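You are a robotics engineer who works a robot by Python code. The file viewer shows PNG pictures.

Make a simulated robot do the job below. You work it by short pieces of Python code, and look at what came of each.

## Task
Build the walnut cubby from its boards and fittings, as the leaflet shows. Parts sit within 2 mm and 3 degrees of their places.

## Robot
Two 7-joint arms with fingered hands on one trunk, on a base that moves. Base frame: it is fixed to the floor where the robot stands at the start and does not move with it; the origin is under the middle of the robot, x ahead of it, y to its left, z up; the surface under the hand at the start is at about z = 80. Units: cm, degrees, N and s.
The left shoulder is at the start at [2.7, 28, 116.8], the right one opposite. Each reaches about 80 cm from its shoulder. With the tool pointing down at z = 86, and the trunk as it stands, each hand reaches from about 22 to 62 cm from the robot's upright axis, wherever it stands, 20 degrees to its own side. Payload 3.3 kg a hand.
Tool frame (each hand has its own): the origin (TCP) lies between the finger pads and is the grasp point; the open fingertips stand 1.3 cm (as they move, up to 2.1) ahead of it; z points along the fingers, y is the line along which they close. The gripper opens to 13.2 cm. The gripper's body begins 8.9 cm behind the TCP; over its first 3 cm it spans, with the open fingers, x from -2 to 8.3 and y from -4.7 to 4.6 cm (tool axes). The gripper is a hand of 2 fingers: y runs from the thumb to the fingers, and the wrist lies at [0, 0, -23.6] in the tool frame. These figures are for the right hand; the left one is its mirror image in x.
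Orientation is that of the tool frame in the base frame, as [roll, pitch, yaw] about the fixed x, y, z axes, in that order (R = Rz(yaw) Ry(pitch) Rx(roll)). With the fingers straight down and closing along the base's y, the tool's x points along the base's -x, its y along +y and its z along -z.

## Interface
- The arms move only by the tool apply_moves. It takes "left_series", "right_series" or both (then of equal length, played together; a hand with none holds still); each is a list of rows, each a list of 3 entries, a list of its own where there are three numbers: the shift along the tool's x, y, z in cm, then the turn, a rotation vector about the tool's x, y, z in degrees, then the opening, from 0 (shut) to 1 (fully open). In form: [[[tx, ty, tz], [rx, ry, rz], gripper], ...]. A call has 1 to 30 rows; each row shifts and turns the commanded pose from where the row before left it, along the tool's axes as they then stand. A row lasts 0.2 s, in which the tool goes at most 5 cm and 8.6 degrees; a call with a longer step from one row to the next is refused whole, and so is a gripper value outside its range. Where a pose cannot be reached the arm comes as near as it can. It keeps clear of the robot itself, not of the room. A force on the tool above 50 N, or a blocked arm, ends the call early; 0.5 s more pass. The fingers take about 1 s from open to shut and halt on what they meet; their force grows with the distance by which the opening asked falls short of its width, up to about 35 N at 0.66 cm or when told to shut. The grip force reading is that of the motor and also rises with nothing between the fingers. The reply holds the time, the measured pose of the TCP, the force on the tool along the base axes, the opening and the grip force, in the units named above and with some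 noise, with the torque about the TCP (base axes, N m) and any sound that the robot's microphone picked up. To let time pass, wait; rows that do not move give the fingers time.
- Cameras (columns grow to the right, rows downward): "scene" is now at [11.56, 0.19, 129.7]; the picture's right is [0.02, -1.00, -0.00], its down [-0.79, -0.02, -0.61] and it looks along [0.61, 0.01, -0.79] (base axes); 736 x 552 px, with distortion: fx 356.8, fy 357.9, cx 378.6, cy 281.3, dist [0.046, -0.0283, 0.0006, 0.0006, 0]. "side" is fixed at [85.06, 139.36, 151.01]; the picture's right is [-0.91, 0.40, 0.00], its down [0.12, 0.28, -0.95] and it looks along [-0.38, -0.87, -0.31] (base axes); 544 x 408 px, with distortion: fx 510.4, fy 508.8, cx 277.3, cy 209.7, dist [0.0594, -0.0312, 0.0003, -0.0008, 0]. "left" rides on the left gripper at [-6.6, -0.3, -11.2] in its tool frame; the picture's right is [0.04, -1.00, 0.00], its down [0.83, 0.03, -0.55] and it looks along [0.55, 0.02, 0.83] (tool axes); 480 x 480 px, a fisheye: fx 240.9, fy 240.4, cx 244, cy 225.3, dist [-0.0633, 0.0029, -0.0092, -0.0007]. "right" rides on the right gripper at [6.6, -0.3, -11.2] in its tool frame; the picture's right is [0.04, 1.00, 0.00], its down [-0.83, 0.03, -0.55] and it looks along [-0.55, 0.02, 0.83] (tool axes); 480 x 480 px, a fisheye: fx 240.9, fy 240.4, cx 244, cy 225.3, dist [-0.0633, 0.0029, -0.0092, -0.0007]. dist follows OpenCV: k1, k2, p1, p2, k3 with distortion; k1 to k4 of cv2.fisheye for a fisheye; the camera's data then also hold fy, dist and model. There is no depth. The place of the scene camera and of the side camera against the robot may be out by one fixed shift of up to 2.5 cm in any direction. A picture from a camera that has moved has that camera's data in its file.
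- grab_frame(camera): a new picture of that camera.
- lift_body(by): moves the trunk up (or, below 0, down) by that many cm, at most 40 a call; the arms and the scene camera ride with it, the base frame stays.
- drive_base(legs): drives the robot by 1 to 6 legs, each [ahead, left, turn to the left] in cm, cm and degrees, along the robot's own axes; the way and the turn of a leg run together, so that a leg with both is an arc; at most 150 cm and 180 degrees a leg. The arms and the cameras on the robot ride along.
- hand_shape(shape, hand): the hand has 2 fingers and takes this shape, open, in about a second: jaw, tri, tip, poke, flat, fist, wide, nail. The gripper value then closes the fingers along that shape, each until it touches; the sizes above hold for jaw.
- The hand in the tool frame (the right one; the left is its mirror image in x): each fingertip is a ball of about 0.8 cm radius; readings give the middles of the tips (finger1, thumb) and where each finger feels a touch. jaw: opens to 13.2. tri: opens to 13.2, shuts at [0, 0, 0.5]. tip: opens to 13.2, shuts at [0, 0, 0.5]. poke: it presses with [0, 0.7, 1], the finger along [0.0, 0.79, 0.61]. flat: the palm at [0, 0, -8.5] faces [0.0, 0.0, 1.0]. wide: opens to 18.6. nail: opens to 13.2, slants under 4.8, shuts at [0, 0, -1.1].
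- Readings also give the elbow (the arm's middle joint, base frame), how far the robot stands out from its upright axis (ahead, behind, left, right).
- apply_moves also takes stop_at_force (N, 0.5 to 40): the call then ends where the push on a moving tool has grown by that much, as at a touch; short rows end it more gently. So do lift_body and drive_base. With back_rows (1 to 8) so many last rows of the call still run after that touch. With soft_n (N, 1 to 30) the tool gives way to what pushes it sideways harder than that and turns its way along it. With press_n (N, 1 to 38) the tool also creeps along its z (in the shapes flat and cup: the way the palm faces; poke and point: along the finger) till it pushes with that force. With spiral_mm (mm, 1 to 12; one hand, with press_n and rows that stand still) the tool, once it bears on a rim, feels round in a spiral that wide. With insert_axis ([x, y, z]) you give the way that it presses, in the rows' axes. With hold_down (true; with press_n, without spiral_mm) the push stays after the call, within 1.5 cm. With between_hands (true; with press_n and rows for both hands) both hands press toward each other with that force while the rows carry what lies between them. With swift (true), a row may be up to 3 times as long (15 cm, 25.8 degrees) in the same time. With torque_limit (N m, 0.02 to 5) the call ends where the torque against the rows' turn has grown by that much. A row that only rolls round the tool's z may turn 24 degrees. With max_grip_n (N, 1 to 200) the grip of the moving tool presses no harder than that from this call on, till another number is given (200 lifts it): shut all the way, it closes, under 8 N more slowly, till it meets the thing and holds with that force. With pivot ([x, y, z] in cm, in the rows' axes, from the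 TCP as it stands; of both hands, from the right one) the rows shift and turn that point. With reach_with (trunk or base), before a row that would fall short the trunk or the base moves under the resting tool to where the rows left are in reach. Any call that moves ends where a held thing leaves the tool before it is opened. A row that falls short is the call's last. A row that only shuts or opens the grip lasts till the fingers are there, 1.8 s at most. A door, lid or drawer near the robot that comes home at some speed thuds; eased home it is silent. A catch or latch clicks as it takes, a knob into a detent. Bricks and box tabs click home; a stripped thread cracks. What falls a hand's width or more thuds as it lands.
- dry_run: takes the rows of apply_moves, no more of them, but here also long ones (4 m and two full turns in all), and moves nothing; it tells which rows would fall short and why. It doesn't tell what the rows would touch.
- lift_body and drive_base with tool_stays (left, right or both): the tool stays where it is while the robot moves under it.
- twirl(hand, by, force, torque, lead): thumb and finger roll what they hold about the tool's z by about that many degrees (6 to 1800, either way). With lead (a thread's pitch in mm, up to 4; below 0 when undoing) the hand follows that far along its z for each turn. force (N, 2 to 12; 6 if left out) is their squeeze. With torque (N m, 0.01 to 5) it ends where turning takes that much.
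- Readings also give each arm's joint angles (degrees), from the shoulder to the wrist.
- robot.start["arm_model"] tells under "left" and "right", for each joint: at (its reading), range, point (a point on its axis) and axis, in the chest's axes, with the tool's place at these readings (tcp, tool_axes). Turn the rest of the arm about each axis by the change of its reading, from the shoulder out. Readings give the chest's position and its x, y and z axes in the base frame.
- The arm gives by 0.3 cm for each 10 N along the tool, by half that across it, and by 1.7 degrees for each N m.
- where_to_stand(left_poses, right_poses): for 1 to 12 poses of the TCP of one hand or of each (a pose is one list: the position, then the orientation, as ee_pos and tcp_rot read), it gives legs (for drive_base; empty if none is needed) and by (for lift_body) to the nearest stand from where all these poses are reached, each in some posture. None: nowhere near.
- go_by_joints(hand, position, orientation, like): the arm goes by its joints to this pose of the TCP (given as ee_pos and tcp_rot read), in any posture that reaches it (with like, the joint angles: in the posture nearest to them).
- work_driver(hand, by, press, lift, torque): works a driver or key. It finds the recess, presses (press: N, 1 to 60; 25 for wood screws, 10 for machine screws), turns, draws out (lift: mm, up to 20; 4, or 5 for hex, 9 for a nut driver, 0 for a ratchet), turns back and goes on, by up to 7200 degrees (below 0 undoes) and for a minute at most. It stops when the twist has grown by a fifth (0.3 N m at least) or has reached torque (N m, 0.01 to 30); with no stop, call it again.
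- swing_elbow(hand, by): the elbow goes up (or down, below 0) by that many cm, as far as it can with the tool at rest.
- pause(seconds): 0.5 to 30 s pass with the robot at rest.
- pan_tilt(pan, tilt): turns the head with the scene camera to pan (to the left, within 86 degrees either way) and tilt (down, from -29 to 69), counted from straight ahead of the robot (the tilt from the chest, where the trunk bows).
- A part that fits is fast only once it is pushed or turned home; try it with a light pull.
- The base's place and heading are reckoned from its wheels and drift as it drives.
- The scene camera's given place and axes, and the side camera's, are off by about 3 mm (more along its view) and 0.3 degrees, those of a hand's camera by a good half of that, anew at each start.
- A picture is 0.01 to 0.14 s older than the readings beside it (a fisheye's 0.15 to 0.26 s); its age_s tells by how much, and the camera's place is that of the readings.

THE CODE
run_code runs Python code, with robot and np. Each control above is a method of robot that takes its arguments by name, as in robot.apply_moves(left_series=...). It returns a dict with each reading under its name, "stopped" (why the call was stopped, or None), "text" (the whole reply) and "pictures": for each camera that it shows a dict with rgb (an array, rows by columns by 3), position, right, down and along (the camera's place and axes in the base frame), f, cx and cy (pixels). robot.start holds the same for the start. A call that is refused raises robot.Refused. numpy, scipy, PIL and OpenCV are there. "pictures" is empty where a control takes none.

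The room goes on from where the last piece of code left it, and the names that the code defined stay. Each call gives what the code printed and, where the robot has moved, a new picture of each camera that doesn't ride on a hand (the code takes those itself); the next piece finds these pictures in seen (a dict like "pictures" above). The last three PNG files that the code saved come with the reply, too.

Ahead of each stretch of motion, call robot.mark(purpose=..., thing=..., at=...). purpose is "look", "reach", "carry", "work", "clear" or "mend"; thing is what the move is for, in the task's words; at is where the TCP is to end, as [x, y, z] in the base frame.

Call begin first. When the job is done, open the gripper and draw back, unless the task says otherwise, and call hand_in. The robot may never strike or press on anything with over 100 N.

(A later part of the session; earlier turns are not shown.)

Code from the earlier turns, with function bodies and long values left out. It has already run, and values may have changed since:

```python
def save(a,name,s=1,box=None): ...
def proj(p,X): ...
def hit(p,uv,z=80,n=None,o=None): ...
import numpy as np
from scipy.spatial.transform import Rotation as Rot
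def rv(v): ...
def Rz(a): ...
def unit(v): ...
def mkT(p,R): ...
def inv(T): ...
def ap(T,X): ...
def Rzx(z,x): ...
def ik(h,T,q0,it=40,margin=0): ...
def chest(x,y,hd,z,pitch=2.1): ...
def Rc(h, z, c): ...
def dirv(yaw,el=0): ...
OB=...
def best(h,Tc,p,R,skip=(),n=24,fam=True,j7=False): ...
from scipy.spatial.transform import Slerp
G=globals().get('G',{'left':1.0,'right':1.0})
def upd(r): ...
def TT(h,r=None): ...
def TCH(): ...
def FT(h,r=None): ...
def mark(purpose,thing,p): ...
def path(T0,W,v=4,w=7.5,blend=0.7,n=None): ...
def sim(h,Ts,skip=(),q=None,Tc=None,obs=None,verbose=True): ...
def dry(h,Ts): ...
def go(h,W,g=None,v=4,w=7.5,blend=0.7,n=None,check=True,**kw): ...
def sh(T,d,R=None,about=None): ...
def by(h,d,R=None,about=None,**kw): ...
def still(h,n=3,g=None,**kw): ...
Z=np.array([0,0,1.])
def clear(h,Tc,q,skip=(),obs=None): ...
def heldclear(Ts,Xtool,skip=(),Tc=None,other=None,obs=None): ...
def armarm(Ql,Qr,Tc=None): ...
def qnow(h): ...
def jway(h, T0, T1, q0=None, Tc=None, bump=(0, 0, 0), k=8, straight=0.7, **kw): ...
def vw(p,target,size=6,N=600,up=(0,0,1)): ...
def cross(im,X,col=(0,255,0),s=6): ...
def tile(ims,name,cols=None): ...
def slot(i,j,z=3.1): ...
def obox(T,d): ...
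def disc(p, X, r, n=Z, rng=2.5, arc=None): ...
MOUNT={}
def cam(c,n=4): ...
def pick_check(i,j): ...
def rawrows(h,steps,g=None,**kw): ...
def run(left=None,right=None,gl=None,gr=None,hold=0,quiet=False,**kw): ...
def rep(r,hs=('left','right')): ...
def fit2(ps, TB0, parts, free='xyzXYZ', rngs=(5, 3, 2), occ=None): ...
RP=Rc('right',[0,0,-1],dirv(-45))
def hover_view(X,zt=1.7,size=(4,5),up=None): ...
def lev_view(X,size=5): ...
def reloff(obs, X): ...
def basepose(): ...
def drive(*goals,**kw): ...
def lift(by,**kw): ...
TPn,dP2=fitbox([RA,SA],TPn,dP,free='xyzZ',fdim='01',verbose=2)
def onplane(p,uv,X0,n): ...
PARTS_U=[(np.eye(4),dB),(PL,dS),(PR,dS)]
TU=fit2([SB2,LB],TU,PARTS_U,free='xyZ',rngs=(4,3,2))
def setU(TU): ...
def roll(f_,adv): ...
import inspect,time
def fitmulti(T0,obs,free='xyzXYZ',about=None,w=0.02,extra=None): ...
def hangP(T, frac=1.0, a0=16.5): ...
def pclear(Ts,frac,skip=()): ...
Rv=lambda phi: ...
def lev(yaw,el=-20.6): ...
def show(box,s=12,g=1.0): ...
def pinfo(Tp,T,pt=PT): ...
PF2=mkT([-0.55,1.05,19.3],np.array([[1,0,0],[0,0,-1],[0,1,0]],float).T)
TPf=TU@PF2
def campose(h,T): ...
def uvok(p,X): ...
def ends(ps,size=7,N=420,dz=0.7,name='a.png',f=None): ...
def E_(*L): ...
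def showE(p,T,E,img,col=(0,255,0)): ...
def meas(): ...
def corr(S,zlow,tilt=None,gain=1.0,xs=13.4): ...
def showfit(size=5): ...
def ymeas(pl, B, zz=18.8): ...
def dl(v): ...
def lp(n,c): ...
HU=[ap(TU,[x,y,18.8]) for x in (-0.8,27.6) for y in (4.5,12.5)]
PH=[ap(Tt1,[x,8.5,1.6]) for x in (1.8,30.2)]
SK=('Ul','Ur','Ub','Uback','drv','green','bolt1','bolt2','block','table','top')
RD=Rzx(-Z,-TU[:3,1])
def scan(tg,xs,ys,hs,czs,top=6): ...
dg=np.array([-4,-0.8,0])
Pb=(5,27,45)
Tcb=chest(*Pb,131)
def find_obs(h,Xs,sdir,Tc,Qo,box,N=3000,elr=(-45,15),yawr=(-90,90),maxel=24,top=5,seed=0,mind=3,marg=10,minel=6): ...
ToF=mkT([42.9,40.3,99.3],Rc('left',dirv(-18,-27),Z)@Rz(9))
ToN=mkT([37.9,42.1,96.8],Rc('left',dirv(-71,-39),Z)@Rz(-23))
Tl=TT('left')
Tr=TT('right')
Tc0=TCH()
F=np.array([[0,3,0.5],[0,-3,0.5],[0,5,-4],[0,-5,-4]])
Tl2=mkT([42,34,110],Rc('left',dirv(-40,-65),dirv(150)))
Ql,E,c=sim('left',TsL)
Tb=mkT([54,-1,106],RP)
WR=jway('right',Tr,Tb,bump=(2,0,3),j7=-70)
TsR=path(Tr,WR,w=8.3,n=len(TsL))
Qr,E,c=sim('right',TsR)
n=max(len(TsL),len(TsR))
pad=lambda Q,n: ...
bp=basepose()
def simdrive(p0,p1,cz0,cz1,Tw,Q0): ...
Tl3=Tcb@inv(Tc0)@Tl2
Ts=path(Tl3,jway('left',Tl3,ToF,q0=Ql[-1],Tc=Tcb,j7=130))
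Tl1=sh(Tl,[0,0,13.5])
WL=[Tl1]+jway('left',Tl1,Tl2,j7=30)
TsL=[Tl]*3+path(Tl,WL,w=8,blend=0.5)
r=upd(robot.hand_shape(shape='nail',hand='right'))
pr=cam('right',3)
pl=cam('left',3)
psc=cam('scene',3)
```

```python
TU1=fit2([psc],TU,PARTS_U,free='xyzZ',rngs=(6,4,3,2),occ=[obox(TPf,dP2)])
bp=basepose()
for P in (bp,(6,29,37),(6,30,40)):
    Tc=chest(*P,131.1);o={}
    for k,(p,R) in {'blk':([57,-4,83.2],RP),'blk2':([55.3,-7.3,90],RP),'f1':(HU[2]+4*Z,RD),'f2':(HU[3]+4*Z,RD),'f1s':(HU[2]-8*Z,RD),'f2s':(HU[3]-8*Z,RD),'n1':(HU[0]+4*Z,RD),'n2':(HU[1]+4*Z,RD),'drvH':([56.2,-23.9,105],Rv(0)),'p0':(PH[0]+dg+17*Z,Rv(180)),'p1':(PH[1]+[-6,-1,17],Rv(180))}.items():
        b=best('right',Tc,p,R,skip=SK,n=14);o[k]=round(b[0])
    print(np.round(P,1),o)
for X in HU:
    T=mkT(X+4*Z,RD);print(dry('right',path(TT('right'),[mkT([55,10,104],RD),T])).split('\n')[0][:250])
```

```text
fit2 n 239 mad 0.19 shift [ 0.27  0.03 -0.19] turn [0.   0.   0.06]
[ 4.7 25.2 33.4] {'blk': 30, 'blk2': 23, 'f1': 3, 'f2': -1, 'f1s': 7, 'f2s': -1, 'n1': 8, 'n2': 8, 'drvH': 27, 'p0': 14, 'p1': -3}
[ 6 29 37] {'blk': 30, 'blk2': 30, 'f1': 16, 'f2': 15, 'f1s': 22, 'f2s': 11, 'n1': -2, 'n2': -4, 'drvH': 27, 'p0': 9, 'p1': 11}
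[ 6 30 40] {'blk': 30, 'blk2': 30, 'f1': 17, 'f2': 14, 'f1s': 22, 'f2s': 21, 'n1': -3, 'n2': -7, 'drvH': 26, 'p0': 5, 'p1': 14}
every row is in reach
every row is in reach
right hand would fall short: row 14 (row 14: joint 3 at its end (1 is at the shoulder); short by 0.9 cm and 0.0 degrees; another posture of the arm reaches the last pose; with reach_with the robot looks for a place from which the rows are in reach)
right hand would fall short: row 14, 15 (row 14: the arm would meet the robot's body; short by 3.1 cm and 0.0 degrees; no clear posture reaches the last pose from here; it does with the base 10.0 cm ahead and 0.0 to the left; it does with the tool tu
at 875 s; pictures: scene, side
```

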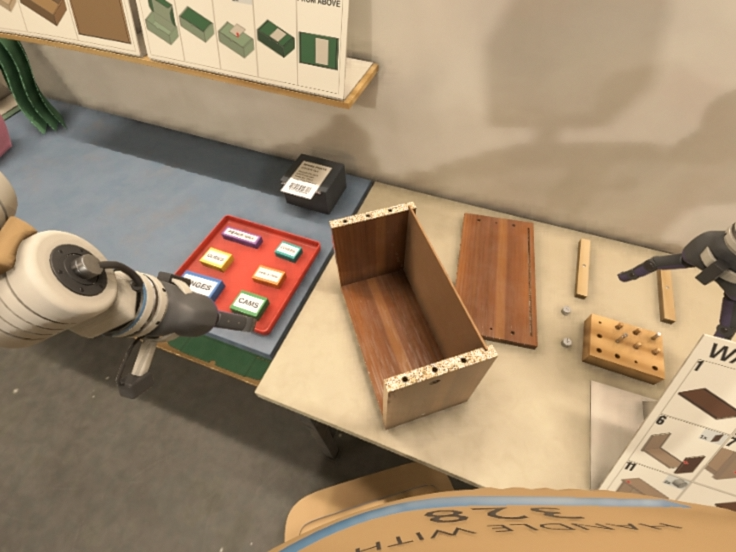

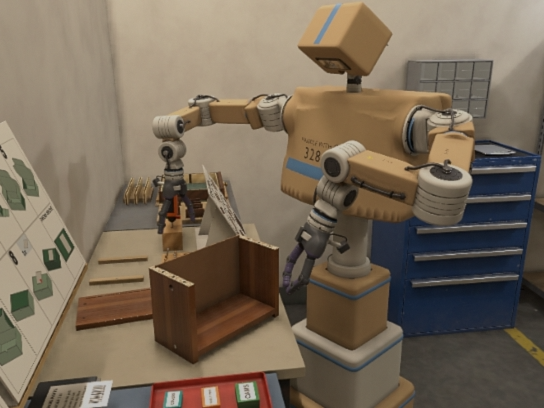

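```python
TU1[2,3]=81.2;TU=TU1;setU(TU);TPf=TU@PF2;OB['Uback']=obox(TPf,dP2);U3=TU[:3,:3];RD=Rzx(-Z,-TU[:3,1])
HU=[ap(TU,[x,y,18.8]) for x in (-0.8,27.6) for y in (4.5,12.5)]
Tc=TCH()
Qn=np.array([best('right',Tc,p,RD,skip=SK)[1] for p in (HU[0]+2*Z,HU[1]+2*Z,HU[0]-8*Z,HU[1]-8*Z)]);print(Qn.round())
oN=find_obs('left',[HU[0]+0.5*Z,HU[1]+0.5*Z],TU[:3,1],Tc,Qn,([28,30,92],[48,50,112]),N=40000,yawr=(-110,-30),elr=(-50,10),maxel=28,top=8,marg=10,seed=1)
for ij in [(2,1),(2,2),(1,2),(1,3)]:
    X=disc(pr,slot(*ij,4.4),0.3,rng=4.5);print(ij,X.round(2),(X-slot(*ij,4.4)).round(2))
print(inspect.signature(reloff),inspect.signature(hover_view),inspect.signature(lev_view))
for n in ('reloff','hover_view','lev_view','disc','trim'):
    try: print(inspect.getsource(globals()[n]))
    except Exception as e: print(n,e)
```

```text
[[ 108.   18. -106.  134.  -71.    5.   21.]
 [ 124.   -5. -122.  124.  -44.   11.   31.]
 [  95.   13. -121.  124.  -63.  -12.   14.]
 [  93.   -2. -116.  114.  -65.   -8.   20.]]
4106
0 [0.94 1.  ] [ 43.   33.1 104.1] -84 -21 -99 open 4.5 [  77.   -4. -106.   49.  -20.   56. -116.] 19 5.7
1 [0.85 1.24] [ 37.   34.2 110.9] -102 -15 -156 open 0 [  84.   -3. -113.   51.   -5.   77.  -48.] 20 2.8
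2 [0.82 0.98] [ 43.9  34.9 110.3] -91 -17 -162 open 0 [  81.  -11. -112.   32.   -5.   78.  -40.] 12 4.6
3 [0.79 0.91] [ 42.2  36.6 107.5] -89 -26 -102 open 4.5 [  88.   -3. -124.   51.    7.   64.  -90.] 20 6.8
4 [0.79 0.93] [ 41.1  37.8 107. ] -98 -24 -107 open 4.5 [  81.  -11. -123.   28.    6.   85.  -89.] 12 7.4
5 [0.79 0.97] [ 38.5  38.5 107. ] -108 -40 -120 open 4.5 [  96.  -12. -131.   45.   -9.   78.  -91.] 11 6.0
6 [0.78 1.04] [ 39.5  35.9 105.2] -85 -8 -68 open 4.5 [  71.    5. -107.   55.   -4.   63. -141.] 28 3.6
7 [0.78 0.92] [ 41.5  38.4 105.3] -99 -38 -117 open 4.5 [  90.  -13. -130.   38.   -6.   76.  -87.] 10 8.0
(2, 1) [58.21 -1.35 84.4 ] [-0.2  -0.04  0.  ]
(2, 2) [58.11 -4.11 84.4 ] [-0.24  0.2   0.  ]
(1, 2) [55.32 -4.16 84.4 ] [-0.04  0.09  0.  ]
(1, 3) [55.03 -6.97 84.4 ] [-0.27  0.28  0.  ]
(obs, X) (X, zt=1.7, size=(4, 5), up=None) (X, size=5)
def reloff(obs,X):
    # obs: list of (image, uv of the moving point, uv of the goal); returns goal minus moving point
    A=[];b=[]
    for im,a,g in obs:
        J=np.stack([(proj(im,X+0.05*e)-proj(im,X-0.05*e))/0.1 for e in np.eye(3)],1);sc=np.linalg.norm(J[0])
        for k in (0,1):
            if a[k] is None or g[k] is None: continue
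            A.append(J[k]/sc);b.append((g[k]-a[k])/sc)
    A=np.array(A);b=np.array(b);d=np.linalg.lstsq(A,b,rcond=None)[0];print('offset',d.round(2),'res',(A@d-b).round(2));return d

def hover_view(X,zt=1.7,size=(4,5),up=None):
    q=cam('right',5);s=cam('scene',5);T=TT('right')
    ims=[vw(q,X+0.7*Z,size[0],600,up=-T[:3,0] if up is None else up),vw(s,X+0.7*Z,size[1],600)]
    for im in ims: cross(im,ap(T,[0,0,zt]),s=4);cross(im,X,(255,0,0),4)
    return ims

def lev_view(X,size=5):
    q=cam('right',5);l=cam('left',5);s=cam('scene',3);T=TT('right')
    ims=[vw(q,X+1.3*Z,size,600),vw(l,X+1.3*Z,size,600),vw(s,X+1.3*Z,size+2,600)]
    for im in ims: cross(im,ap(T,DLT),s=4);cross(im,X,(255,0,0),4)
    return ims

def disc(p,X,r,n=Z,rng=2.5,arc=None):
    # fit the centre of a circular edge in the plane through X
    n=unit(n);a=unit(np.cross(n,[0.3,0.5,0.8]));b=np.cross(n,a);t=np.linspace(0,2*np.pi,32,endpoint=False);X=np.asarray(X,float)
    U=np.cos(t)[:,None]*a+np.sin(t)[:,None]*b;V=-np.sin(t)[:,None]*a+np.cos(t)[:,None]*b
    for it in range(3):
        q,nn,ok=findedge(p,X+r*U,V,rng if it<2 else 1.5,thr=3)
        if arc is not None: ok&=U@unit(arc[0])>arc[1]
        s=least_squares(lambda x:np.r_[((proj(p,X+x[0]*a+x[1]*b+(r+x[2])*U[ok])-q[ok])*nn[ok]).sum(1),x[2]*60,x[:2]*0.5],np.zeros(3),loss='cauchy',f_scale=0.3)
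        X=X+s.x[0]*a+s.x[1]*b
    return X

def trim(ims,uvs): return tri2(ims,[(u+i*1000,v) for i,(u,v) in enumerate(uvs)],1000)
at 875 s; pictures: none, as the robot has not moved
```

```python
def evalobs(h,T,Xs,sdir):
    M=T@MOUNT[h];p=dict(pl if h=='left' else pr);p['position']=M[:3,3];p['right']=M[:3,0];p['down']=M[:3,1];p['along']=M[:3,2]
    for X in Xs:
        v=p['position']-X;u=proj(p,X);print('  uv',u.round(),'dist %.1f el %.0f az-U %.0f px/mm %.2f'%(np.linalg.norm(v),np.degrees(np.arcsin(v[2]/np.linalg.norm(v))),np.degrees(np.arcsin(unit(v*[1,1,0])@sdir)),np.linalg.norm(proj(p,X+0.1*sdir)-u)))
Tl=TT('left')
for pos,yaw,el,ro in [([37.9,42.1,96.8],-71,-39,-23),([40,37,97],-75,-35,-25),([41,36,97.5],-80,-30,-30),([40.5,35,98],-80,-25,-35)]:
    T=mkT(pos,Rc('left',dirv(yaw,el),Z)@Rz(ro));print(pos,ap(inv(TU),pos).round(1));evalobs('left',T,[HU[0]+0.5*Z,HU[1]+0.5*Z],U3[:,1])
    Ts=path(Tl,jway('left',Tl,T,j7=140,bump=(3,3,3)));Q,E,c=sim('left',Ts);heldclear(Ts,np.array([[0,1.5,0.5],[0,-1.5,0.5],[0,5,-4],[0,-5,-4]]));armarm(Q[-1:].repeat(4,0),Qn)
```

```text
[37.9, 42.1, 96.8] [11.2 15.3 15.6]
  uv [377.  89.] dist 22.9 el 21 az-U 43 px/mm 0.86
  uv [413. 166.] dist 18.9 el 25 az-U 23 px/mm 1.28
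sim left n 21 err 0.0@0 clear 7.3 Ur@20 margin 1 j5@0 qend [ 54.  10. -55.  68. -74.   2. 138.]
held {}
arm-arm 5.1@3
[40, 37, 97] [ 9.8 10.  15.8]
  uv [379. 131.] dist 19.6 el 24 az-U 33 px/mm 1.13
  uv [416. 230.] dist 17.1 el 27 az-U 6 px/mm 1.46
sim left n 21 err 0.0@18 clear 5.5 Ur@20 margin 1 j5@0 qend [ 56.  -0. -56.  53. -73.   5. 132.]
held {}
arm-arm 1.8@3
[41, 36, 97.5] [10.   8.6 16.3]
  uv [371. 152.] dist 20.2 el 22 az-U 27 px/mm 1.13
  uv [407. 246.] dist 18.3 el 25 az-U 2 px/mm 1.35
sim left n 21 err 0.0@18 clear 6.4 Ur@20 margin 1 j5@0 qend [ 68. -13. -70.  18. -75.  30. 120.]
held {}
arm-arm 2.2@3
[40.5, 35, 98] [ 9.   8.1 16.8]
  uv [356. 169.] dist 20.1 el 21 az-U 28 px/mm 1.12
  uv [390. 264.] dist 18.1 el 24 az-U 3 px/mm 1.35
sim left n 22 err 0.0@19 clear 5.9 Ur@21 margin 1 j5@0 qend [ 65. -13. -68.  19. -75.  33. 123.]
held {}
arm-arm 1.3@3
at 875 s; pictures: none, as the robot has not moved
```

```python
mark("reach","dowel",slot(2,1,0.1))
TsL=path(Tl,jway('left',Tl,ToN,j7=140,bump=(3,3,3)),w=8.3)
TsR=path(TT('right'),[mkT([58.25,-1.35,88.1],RP)],n=8)
print(dry('left',TsL).split('\n')[0],dry('right',TsR).split('\n')[0])
r=run(left=TsL,right=TsR,gr=0.15,gl=0.1)
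t,im=pick_check(2,1);pl=cam('left',3);pr=cam('right',2)
tile([im,vw(pl,HU[0],6,450),vw(pl,HU[1],6,450)],'a.png');tile([pl,pr],'b.png')
```

```text
every row is in reach every row is in reach
t 879.7 stopped: None chest z 130.99 {}
  left p [38.1  42.15 96.67] z [0.252, -0.735, -0.63] y [0.79, 0.532, -0.305] F [ 0.2 -0.8  0.1] M [-0.02  0.02  0.04] open 1.3 gf 0.1 tips [[-0.06, 1.52, 0.61], [0.0, -1.53, 0.52]] q [59, 13, -65, 72, -66, 8, 144]
  right p [58.42 -1.1  88.06] z [0.002, 0.002, -1.0] y [-0.703, -0.711, -0.003] F [-0.2 -0.5 -0.1] M [-0.03 -0.03  0.  ] open 1.96 gf 0.0 tips [[-0.01, 1.83, -1.09], [0.02, -1.86, -1.18]] q [58, 75, -79, 92, -70, -9, -87]
top in tool [-0.04 -0.    3.66]
at 880 s; pictures: scene, side, a.png, b.png
```

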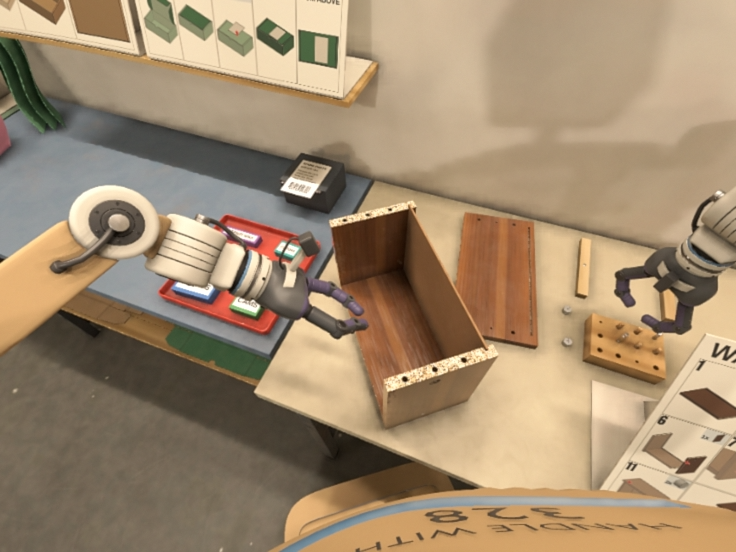

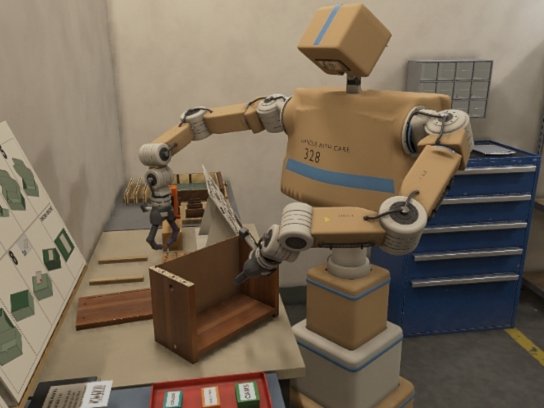

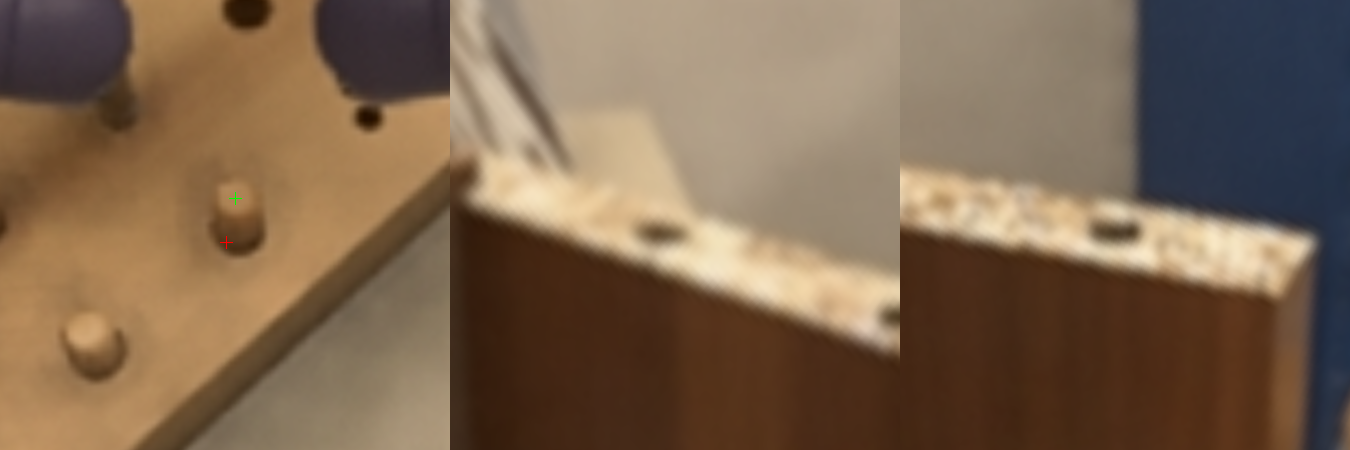

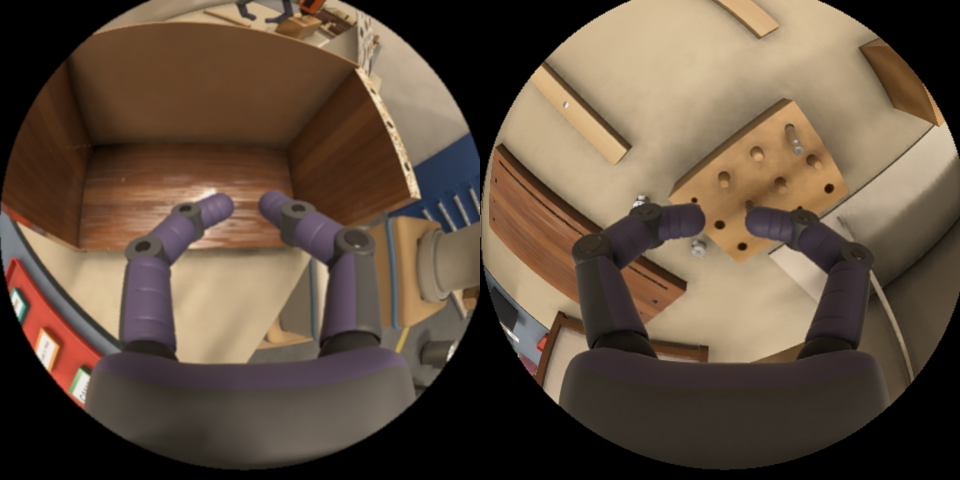

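```python
X21=ap(TT('right'),t);print(X21)
RQ=Rv(-135)
r=go('right',mkT([X21[0],X21[1],87.9],RQ),w=8.4)
t,im=pick_check(2,1);save(im,'a.png',1.5)
```

```text
[58.4  -1.06 84.4 ]
t 882.6 stopped: None chest z 130.99 {}
  right p [58.31 -1.08 87.94] z [-0.002, -0.005, -1.0] y [-0.706, 0.708, -0.002] F [0.9 0.4 0.4] M [-0.03  0.03  0.03] open 1.96 gf 0.0 tips [[-0.01, 1.83, -1.09], [0.02, -1.86, -1.18]] q [52, 74, -70, 91, -73, -10, 2]
top in tool [ 0.02 -0.38  3.54]
at 883 s; pictures: scene, side, a.png
```

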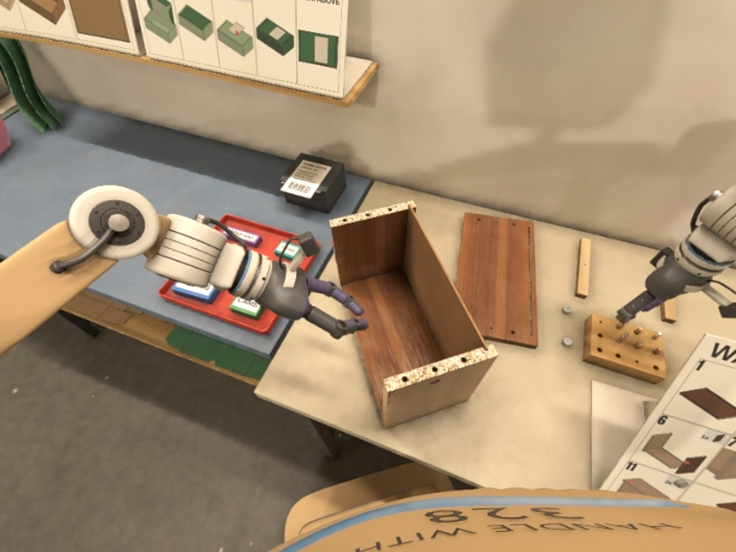

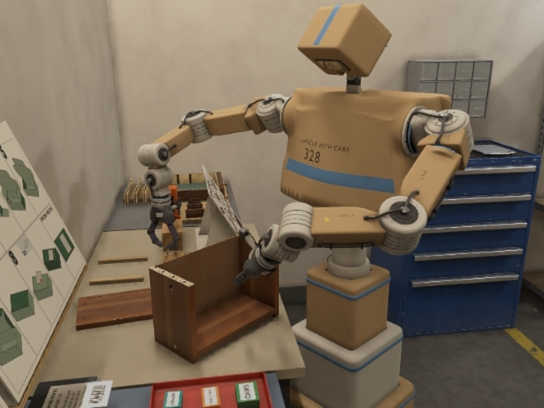

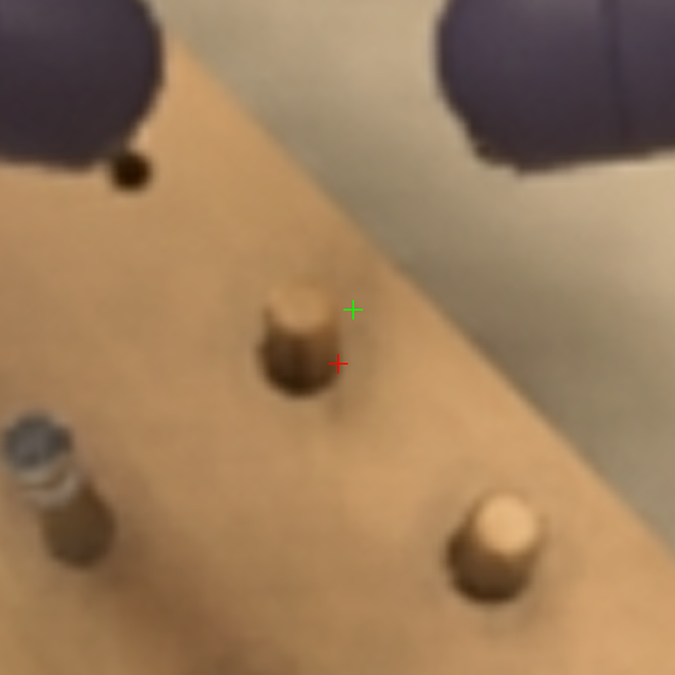

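```python
T=TT('right');Xd=hit(im,(299/1.5,306/1.5),84.4);t=ap(inv(T),Xd);print(Xd,t)
r=go('right',mkT([Xd[0],Xd[1],83.25],RQ),v=1.5,hold=1,stop_at_force=6)
pr=cam('right',3);T=TT('right')
im=vw(pr,ap(T,[0,0,-0.5]),5,600,up=-T[:3,0]);cross(im,ap(T,[0,0,T[2,3]-84.4]));save(im,'a.png')
```

```text
[58.21 -0.98 84.4 ] [-0.02  0.15  3.54]
t 884.9 stopped: None chest z 130.99 {}
  right p [58.22 -1.14 83.34] z [-0.001, -0.004, -1.0] y [-0.706, 0.708, -0.002] F [ 0.2 -0.4 -0.2] M [-0.03 -0.04 -0.04] open 1.96 gf 0.1 tips [[-0.01, 1.83, -1.09], [0.02, -1.86, -1.18]] q [46, 70, -72, 84, -64, -11, -2]
at 885 s; pictures: scene, side, a.png
```

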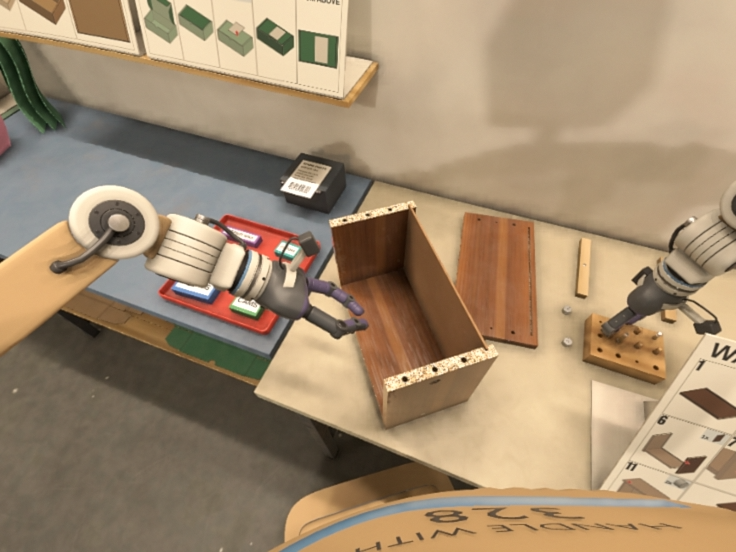

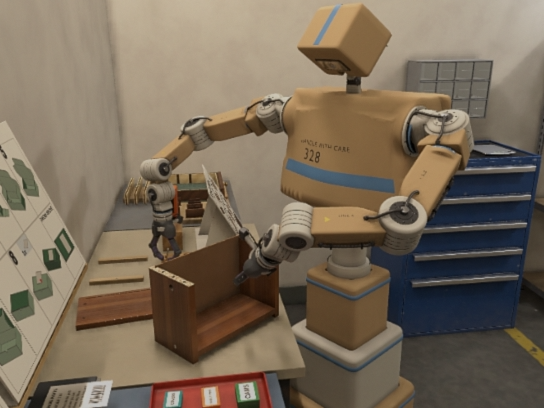

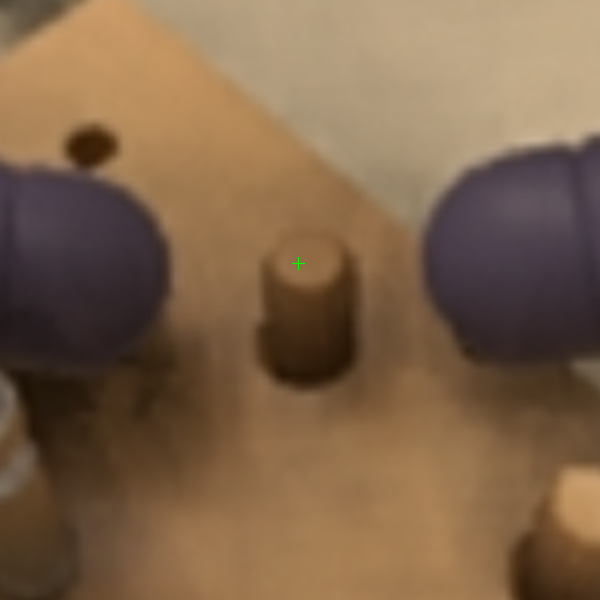

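```python
def pinch(dx,dy,dz):
    rawrows('right',[[dx,dy,dz],[0,0,0]])
    r=still('right',1,g=0,max_grip_n=10,quiet=True);r=upd(robot.pause(seconds=0.6));print('touch',r.get('right_touch'),r['right_opening'],r['right_grip_force'],TT('right')[:3,3].round(2));return r
r=pinch(-0.04,0.08,0.15)
mark("carry","dowel",HU[1]+1.2*Z)
r=by('right',[0,0,4.5],v=1.2,check=False)
pr=cam('right',3);T=TT('right')
im=vw(pr,ap(T,[0,0,0.3]),5,600,up=-T[:3,0]);cross(im,ap(T,[0,0,1.75]));save(im,'a.png')
```

```text
touch [[0.07, 0.28, -1.04], [0.06, -0.4, -1.13]] 0.41 10.3 [58.25 -0.93 83.09]
t 889.3 stopped: None chest z 130.99 {'right_touch': [[0.05, 0.26, -1.01], [0.05, -0.51, -1.16]]}
  right p [58.24 -0.97 87.63] z [-0.0, -0.002, -1.0] y [-0.706, 0.708, -0.002] F [0.1 0.4 0. ] M [0.01 0.02 0.  ] open 0.41 gf 10.4 tips [[-0.01, 0.85, -1.16], [-0.04, -1.1, -1.2]] q [50, 74, -69, 91, -72, -11, 2]
at 889 s; pictures: scene, side, a.png
```

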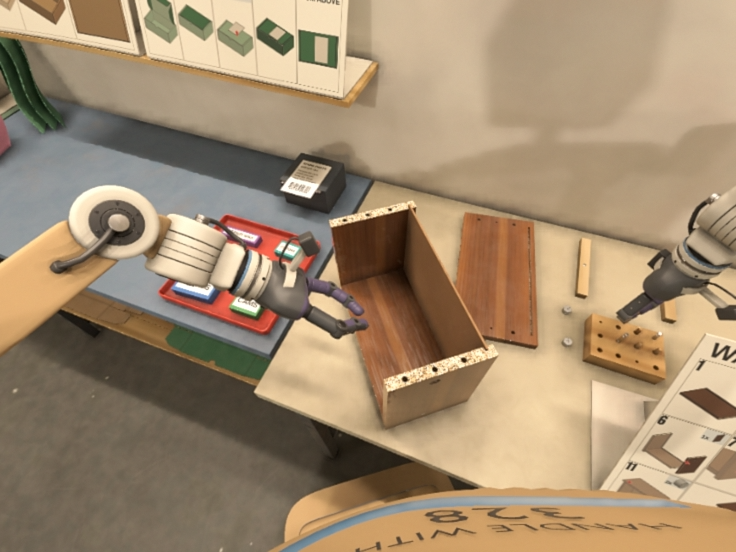

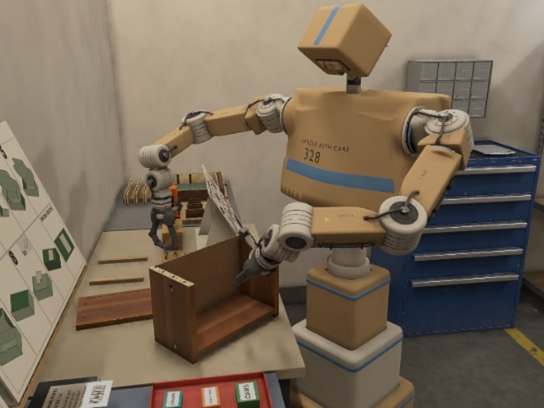

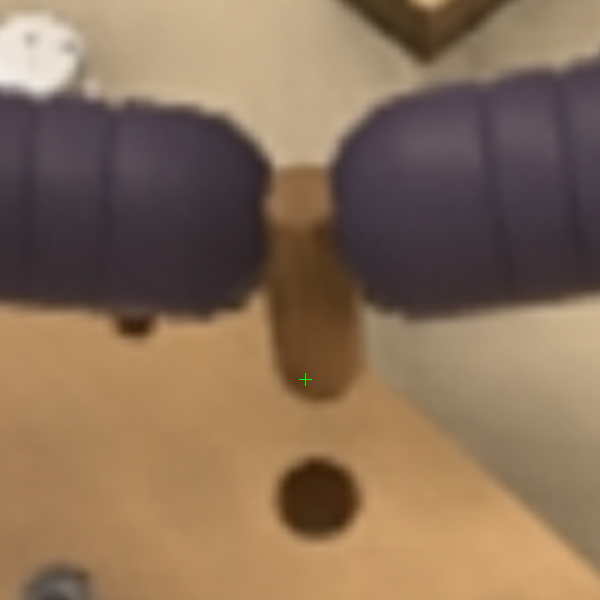

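```python
DLT=np.array([0.03,0.08,1.72])
def carry(X,via,h=0.7):
    T1=mkT(X+h*Z-RD@DLT,RD);T0=TT('right')
    W=[mkT(p,Slerp([0,1],Rot.from_matrix([T0[:3,:3],RD]))(f).as_matrix()) for p,f in via]+[sh(T1,[0,0,2.5]),T1]
    Ts=path(T0,W,v=3.5);Q,E,c=sim('right',Ts);heldclear(Ts[2:],np.array([DLT,[0,3,-1],[0,-3,-1]]));armarm(qnow('left')[None].repeat(len(Q),0),Q);t=dry('right',Ts).split('\n')[0];print(t)
    return Ts
Ts=carry(HU[1],[([56,8,101],0.35),([44,23,106],0.8)])
```

```text
sim right n 18 err 0.0@2 clear 2.9 self@17 margin 1 j5@2 qend [104.   3. -99. 122. -76.   7.  26.]
held {'Ur': (0.7, 15), 'Uback': (3.4, 10)}
arm-arm 6.8@17
every row is in reach
at 889 s; pictures: scene, side
```

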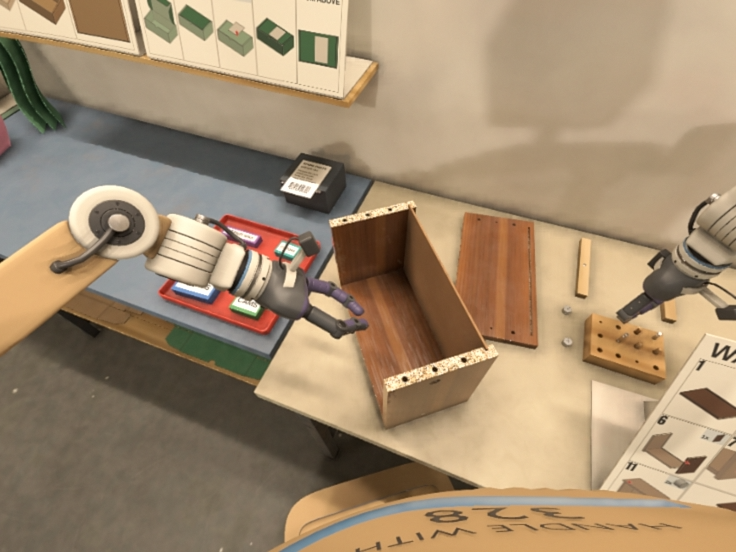

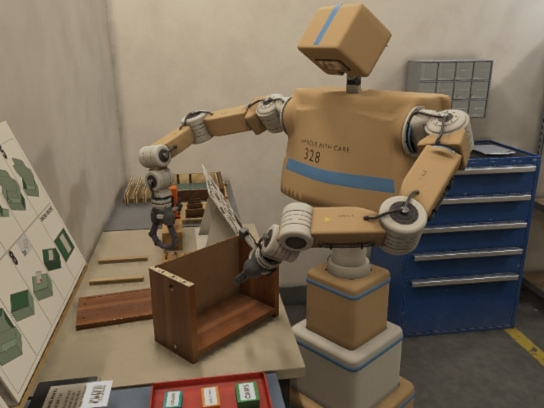

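```python
r=run(right=Ts,hold=1)
def dview(X,size=4.5):
    global pr,pl
    pr=cam('right',4);pl=cam('left',4);T=TT('right')
    ims=[vw(pr,X+1.2*Z,size,600),vw(pl,X+1.2*Z,size+1,600)]
    for im in ims: cross(im,ap(T,DLT),s=4);cross(im,X,(255,0,0),4)
    tile(ims,'a.png');return ims
ims=dview(HU[1])
```

```text
t 893.8 stopped: None chest z 131.3 {'right_touch': [[-0.04, 0.3, -1.11], [-0.01, -0.43, -1.14]]}
  right p [ 30.1   32.61 102.46] z [0.002, 0.003, -1.0] y [-0.8, -0.6, -0.003] F [-1.  -0.2  0.5] M [ 0.   -0.01  0.  ] open 0.4 gf 9.6 tips [[-0.01, 0.85, -1.16], [-0.04, -1.1, -1.2]] q [110, 2, -105, 125, -67, 8, 29]
at 894 s; pictures: scene, side, a.png
```

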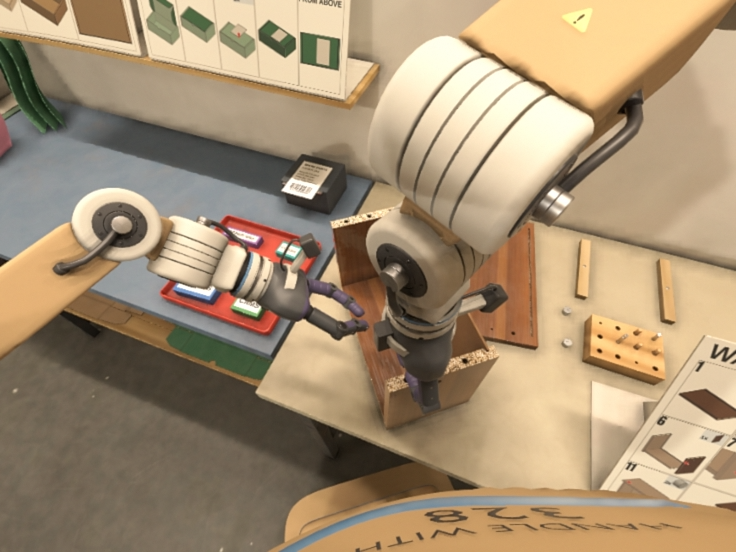

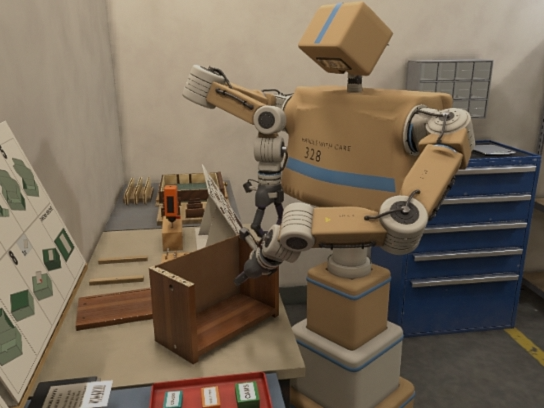

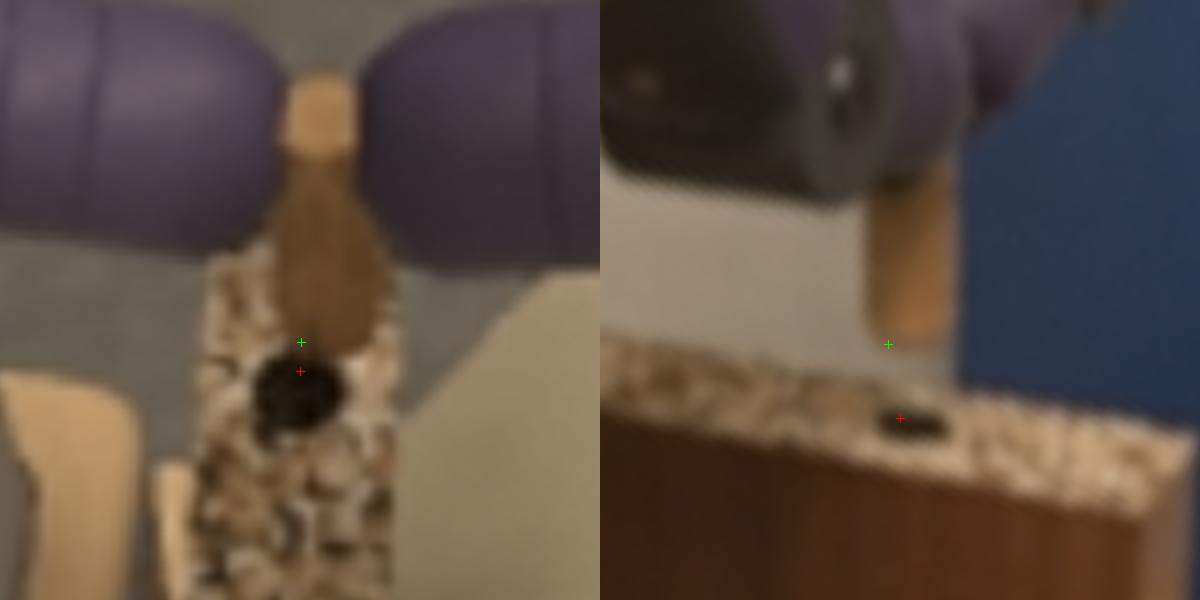

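```python
d=reloff([(ims[0],(329,318),(299,392)),(ims[1],(308,337),(314,422))],HU[1]+0.4*Z)
T=TT('right');print('in tool',(T[:3,:3].T@d).round(2))
tip=onplane(ims[0],(329,318),ap(T,[0.03,0,0]),T[:3,0]) if False else hit(ims[0],(329,318),n=T[:3,0],o=ap(T,[0.0,0,0]))
top=hit(ims[0],(321,117),n=T[:3,0],o=ap(T,[0.0,0,0]))
print(ap(inv(T),tip).round(2),ap(inv(T),top).round(2))
a,b=hit(ims[1],(308,337),n=T[:3,1],o=tip),hit(ims[1],(313,200),n=T[:3,1],o=tip);print(ap(inv(T),a).round(2),ap(inv(T),b).round(2))
```

```text
offset [-0.14 -0.23 -1.02] res [-0.02 -0.04 -0.04  0.02]
in tool [0.1  0.26 1.02]
[-0.   -0.13  1.37] [-0.   -0.05 -1.33]
[-0.26 -0.13  1.51] [-0.31 -0.13  0.18]
at 894 s; pictures: none, as the robot has not moved
```

```python
T=TT('right');v=T[:3,:3].T@(d+[0,0,0.3])
r=rawrows('right',[v*0.5,v*0.5,[0,0,0]]);print(TT('right')[:3,3]-T[:3,3])
DLT=np.array([0.05,-0.13,1.5]);ims=dview(HU[1])
```

```text
[-0.18 -0.21 -0.6 ]
at 895 s; pictures: scene, side, a.png
```

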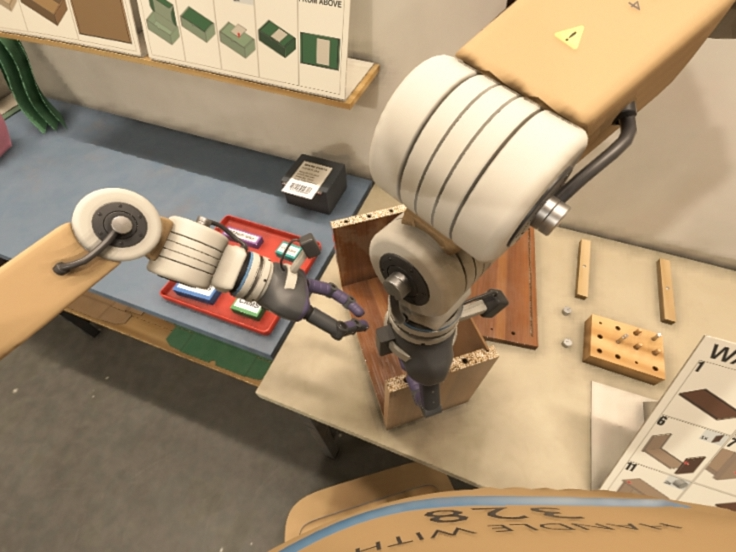

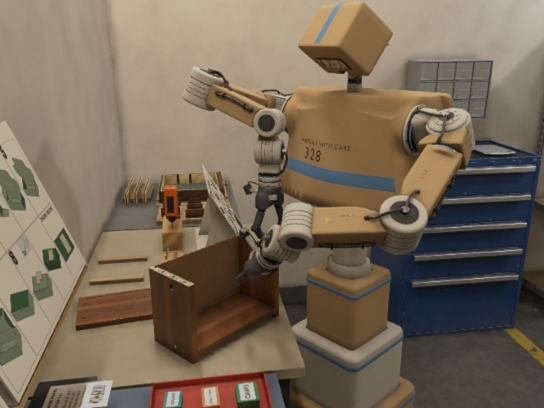

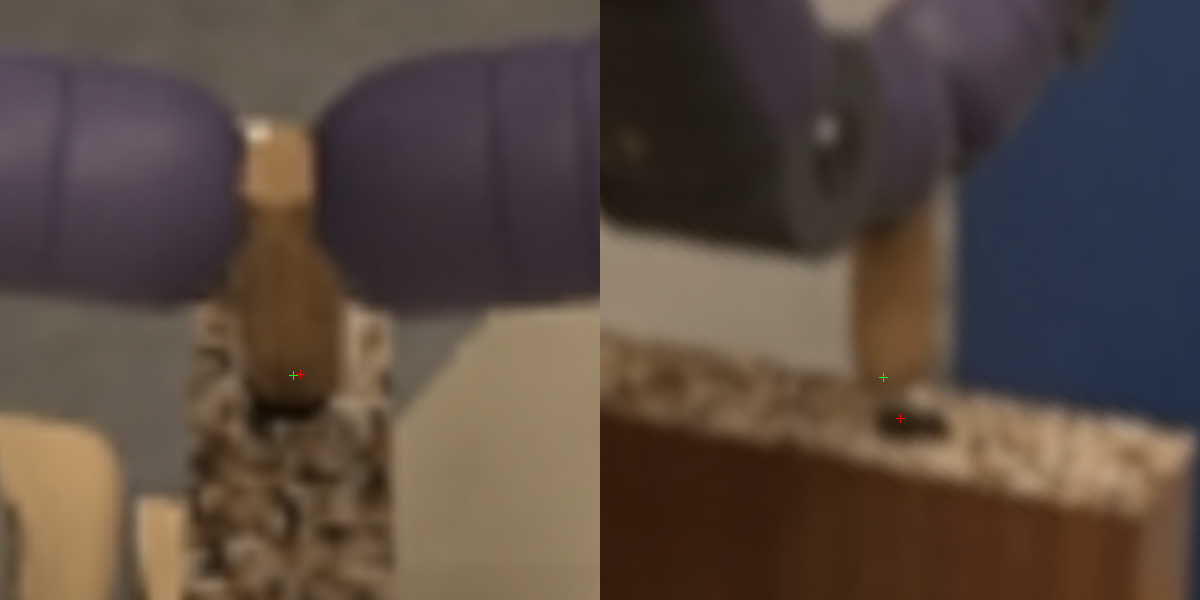

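```python
d=reloff([(ims[0],(290,366),(287,384)),(ims[1],(296,385),(314,422))],HU[1]+0.2*Z)
T=TT('right');v=T[:3,:3].T@d;print(v)
r=rawrows('right',[[v[0],v[1],0.1],[0,0,0.08],[0,0,0]]);print(TT('right')[:3,3]-T[:3,3])
ims=dview(HU[1])
```

```text
offset [-0.11  0.05 -0.41] res [-0.03 -0.05 -0.05  0.02]
[-0.11  0.06  0.41]
[-0.21  0.04 -0.25]
at 895 s; pictures: scene, side, a.png
```

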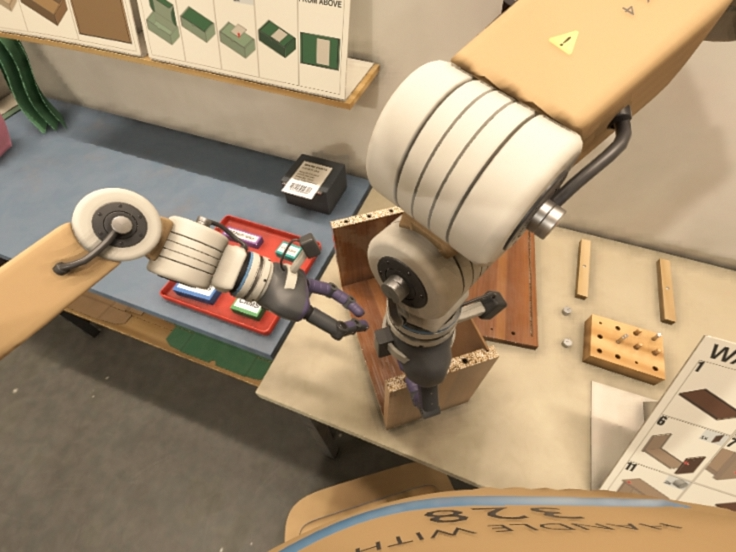

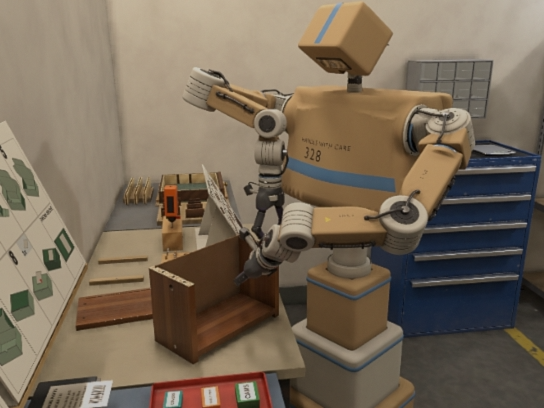

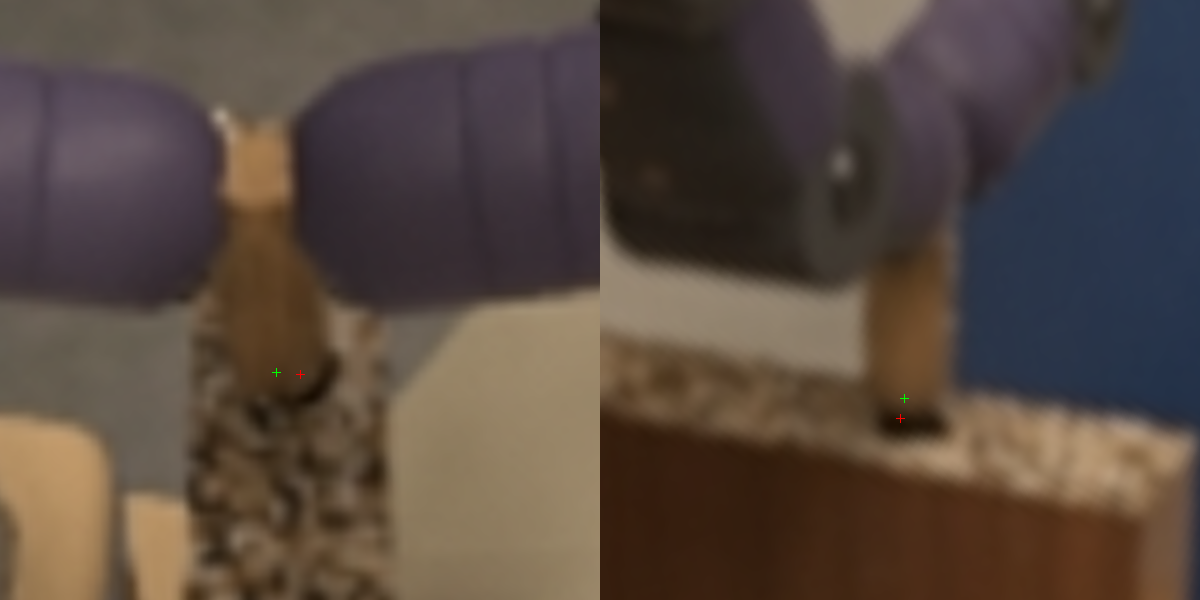

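```python
d=reloff([(ims[0],(276,358),(289,365)),(ims[1],(308,405),(314,422))],HU[1]+0.1*Z)
T=TT('right');v=T[:3,:3].T@d;print(v)
mark("work","dowel",HU[1]+0.6*Z)
def push_in(v,depth=1.1):
    z0=TT('right')[2,3];n=int(round(depth/0.12))
    r=rawrows('right',[[v[0],v[1],0],[0,0,0]]+[[0,0,0.12]]*n,stop_at_force=5)
    print('went',round(z0-TT('right')[2,3],2),'F',FT('right')[0].round(1),r['stopped'] and 'stopped',r.get('right_touch'),r['right_opening'])
push_in(v*0.85)
ims=dview(HU[1])
```

```text
offset [ 0.03  0.09 -0.15] res [-0.02 -0.04 -0.04  0.02]
[-0.06 -0.08  0.15]
went 0.53 F [-0.6  0.1  1.8] stopped [[0.01, 0.39, -1.0], [0.03, -0.56, -1.13]] 0.39
at 898 s; pictures: scene, side, a.png
```

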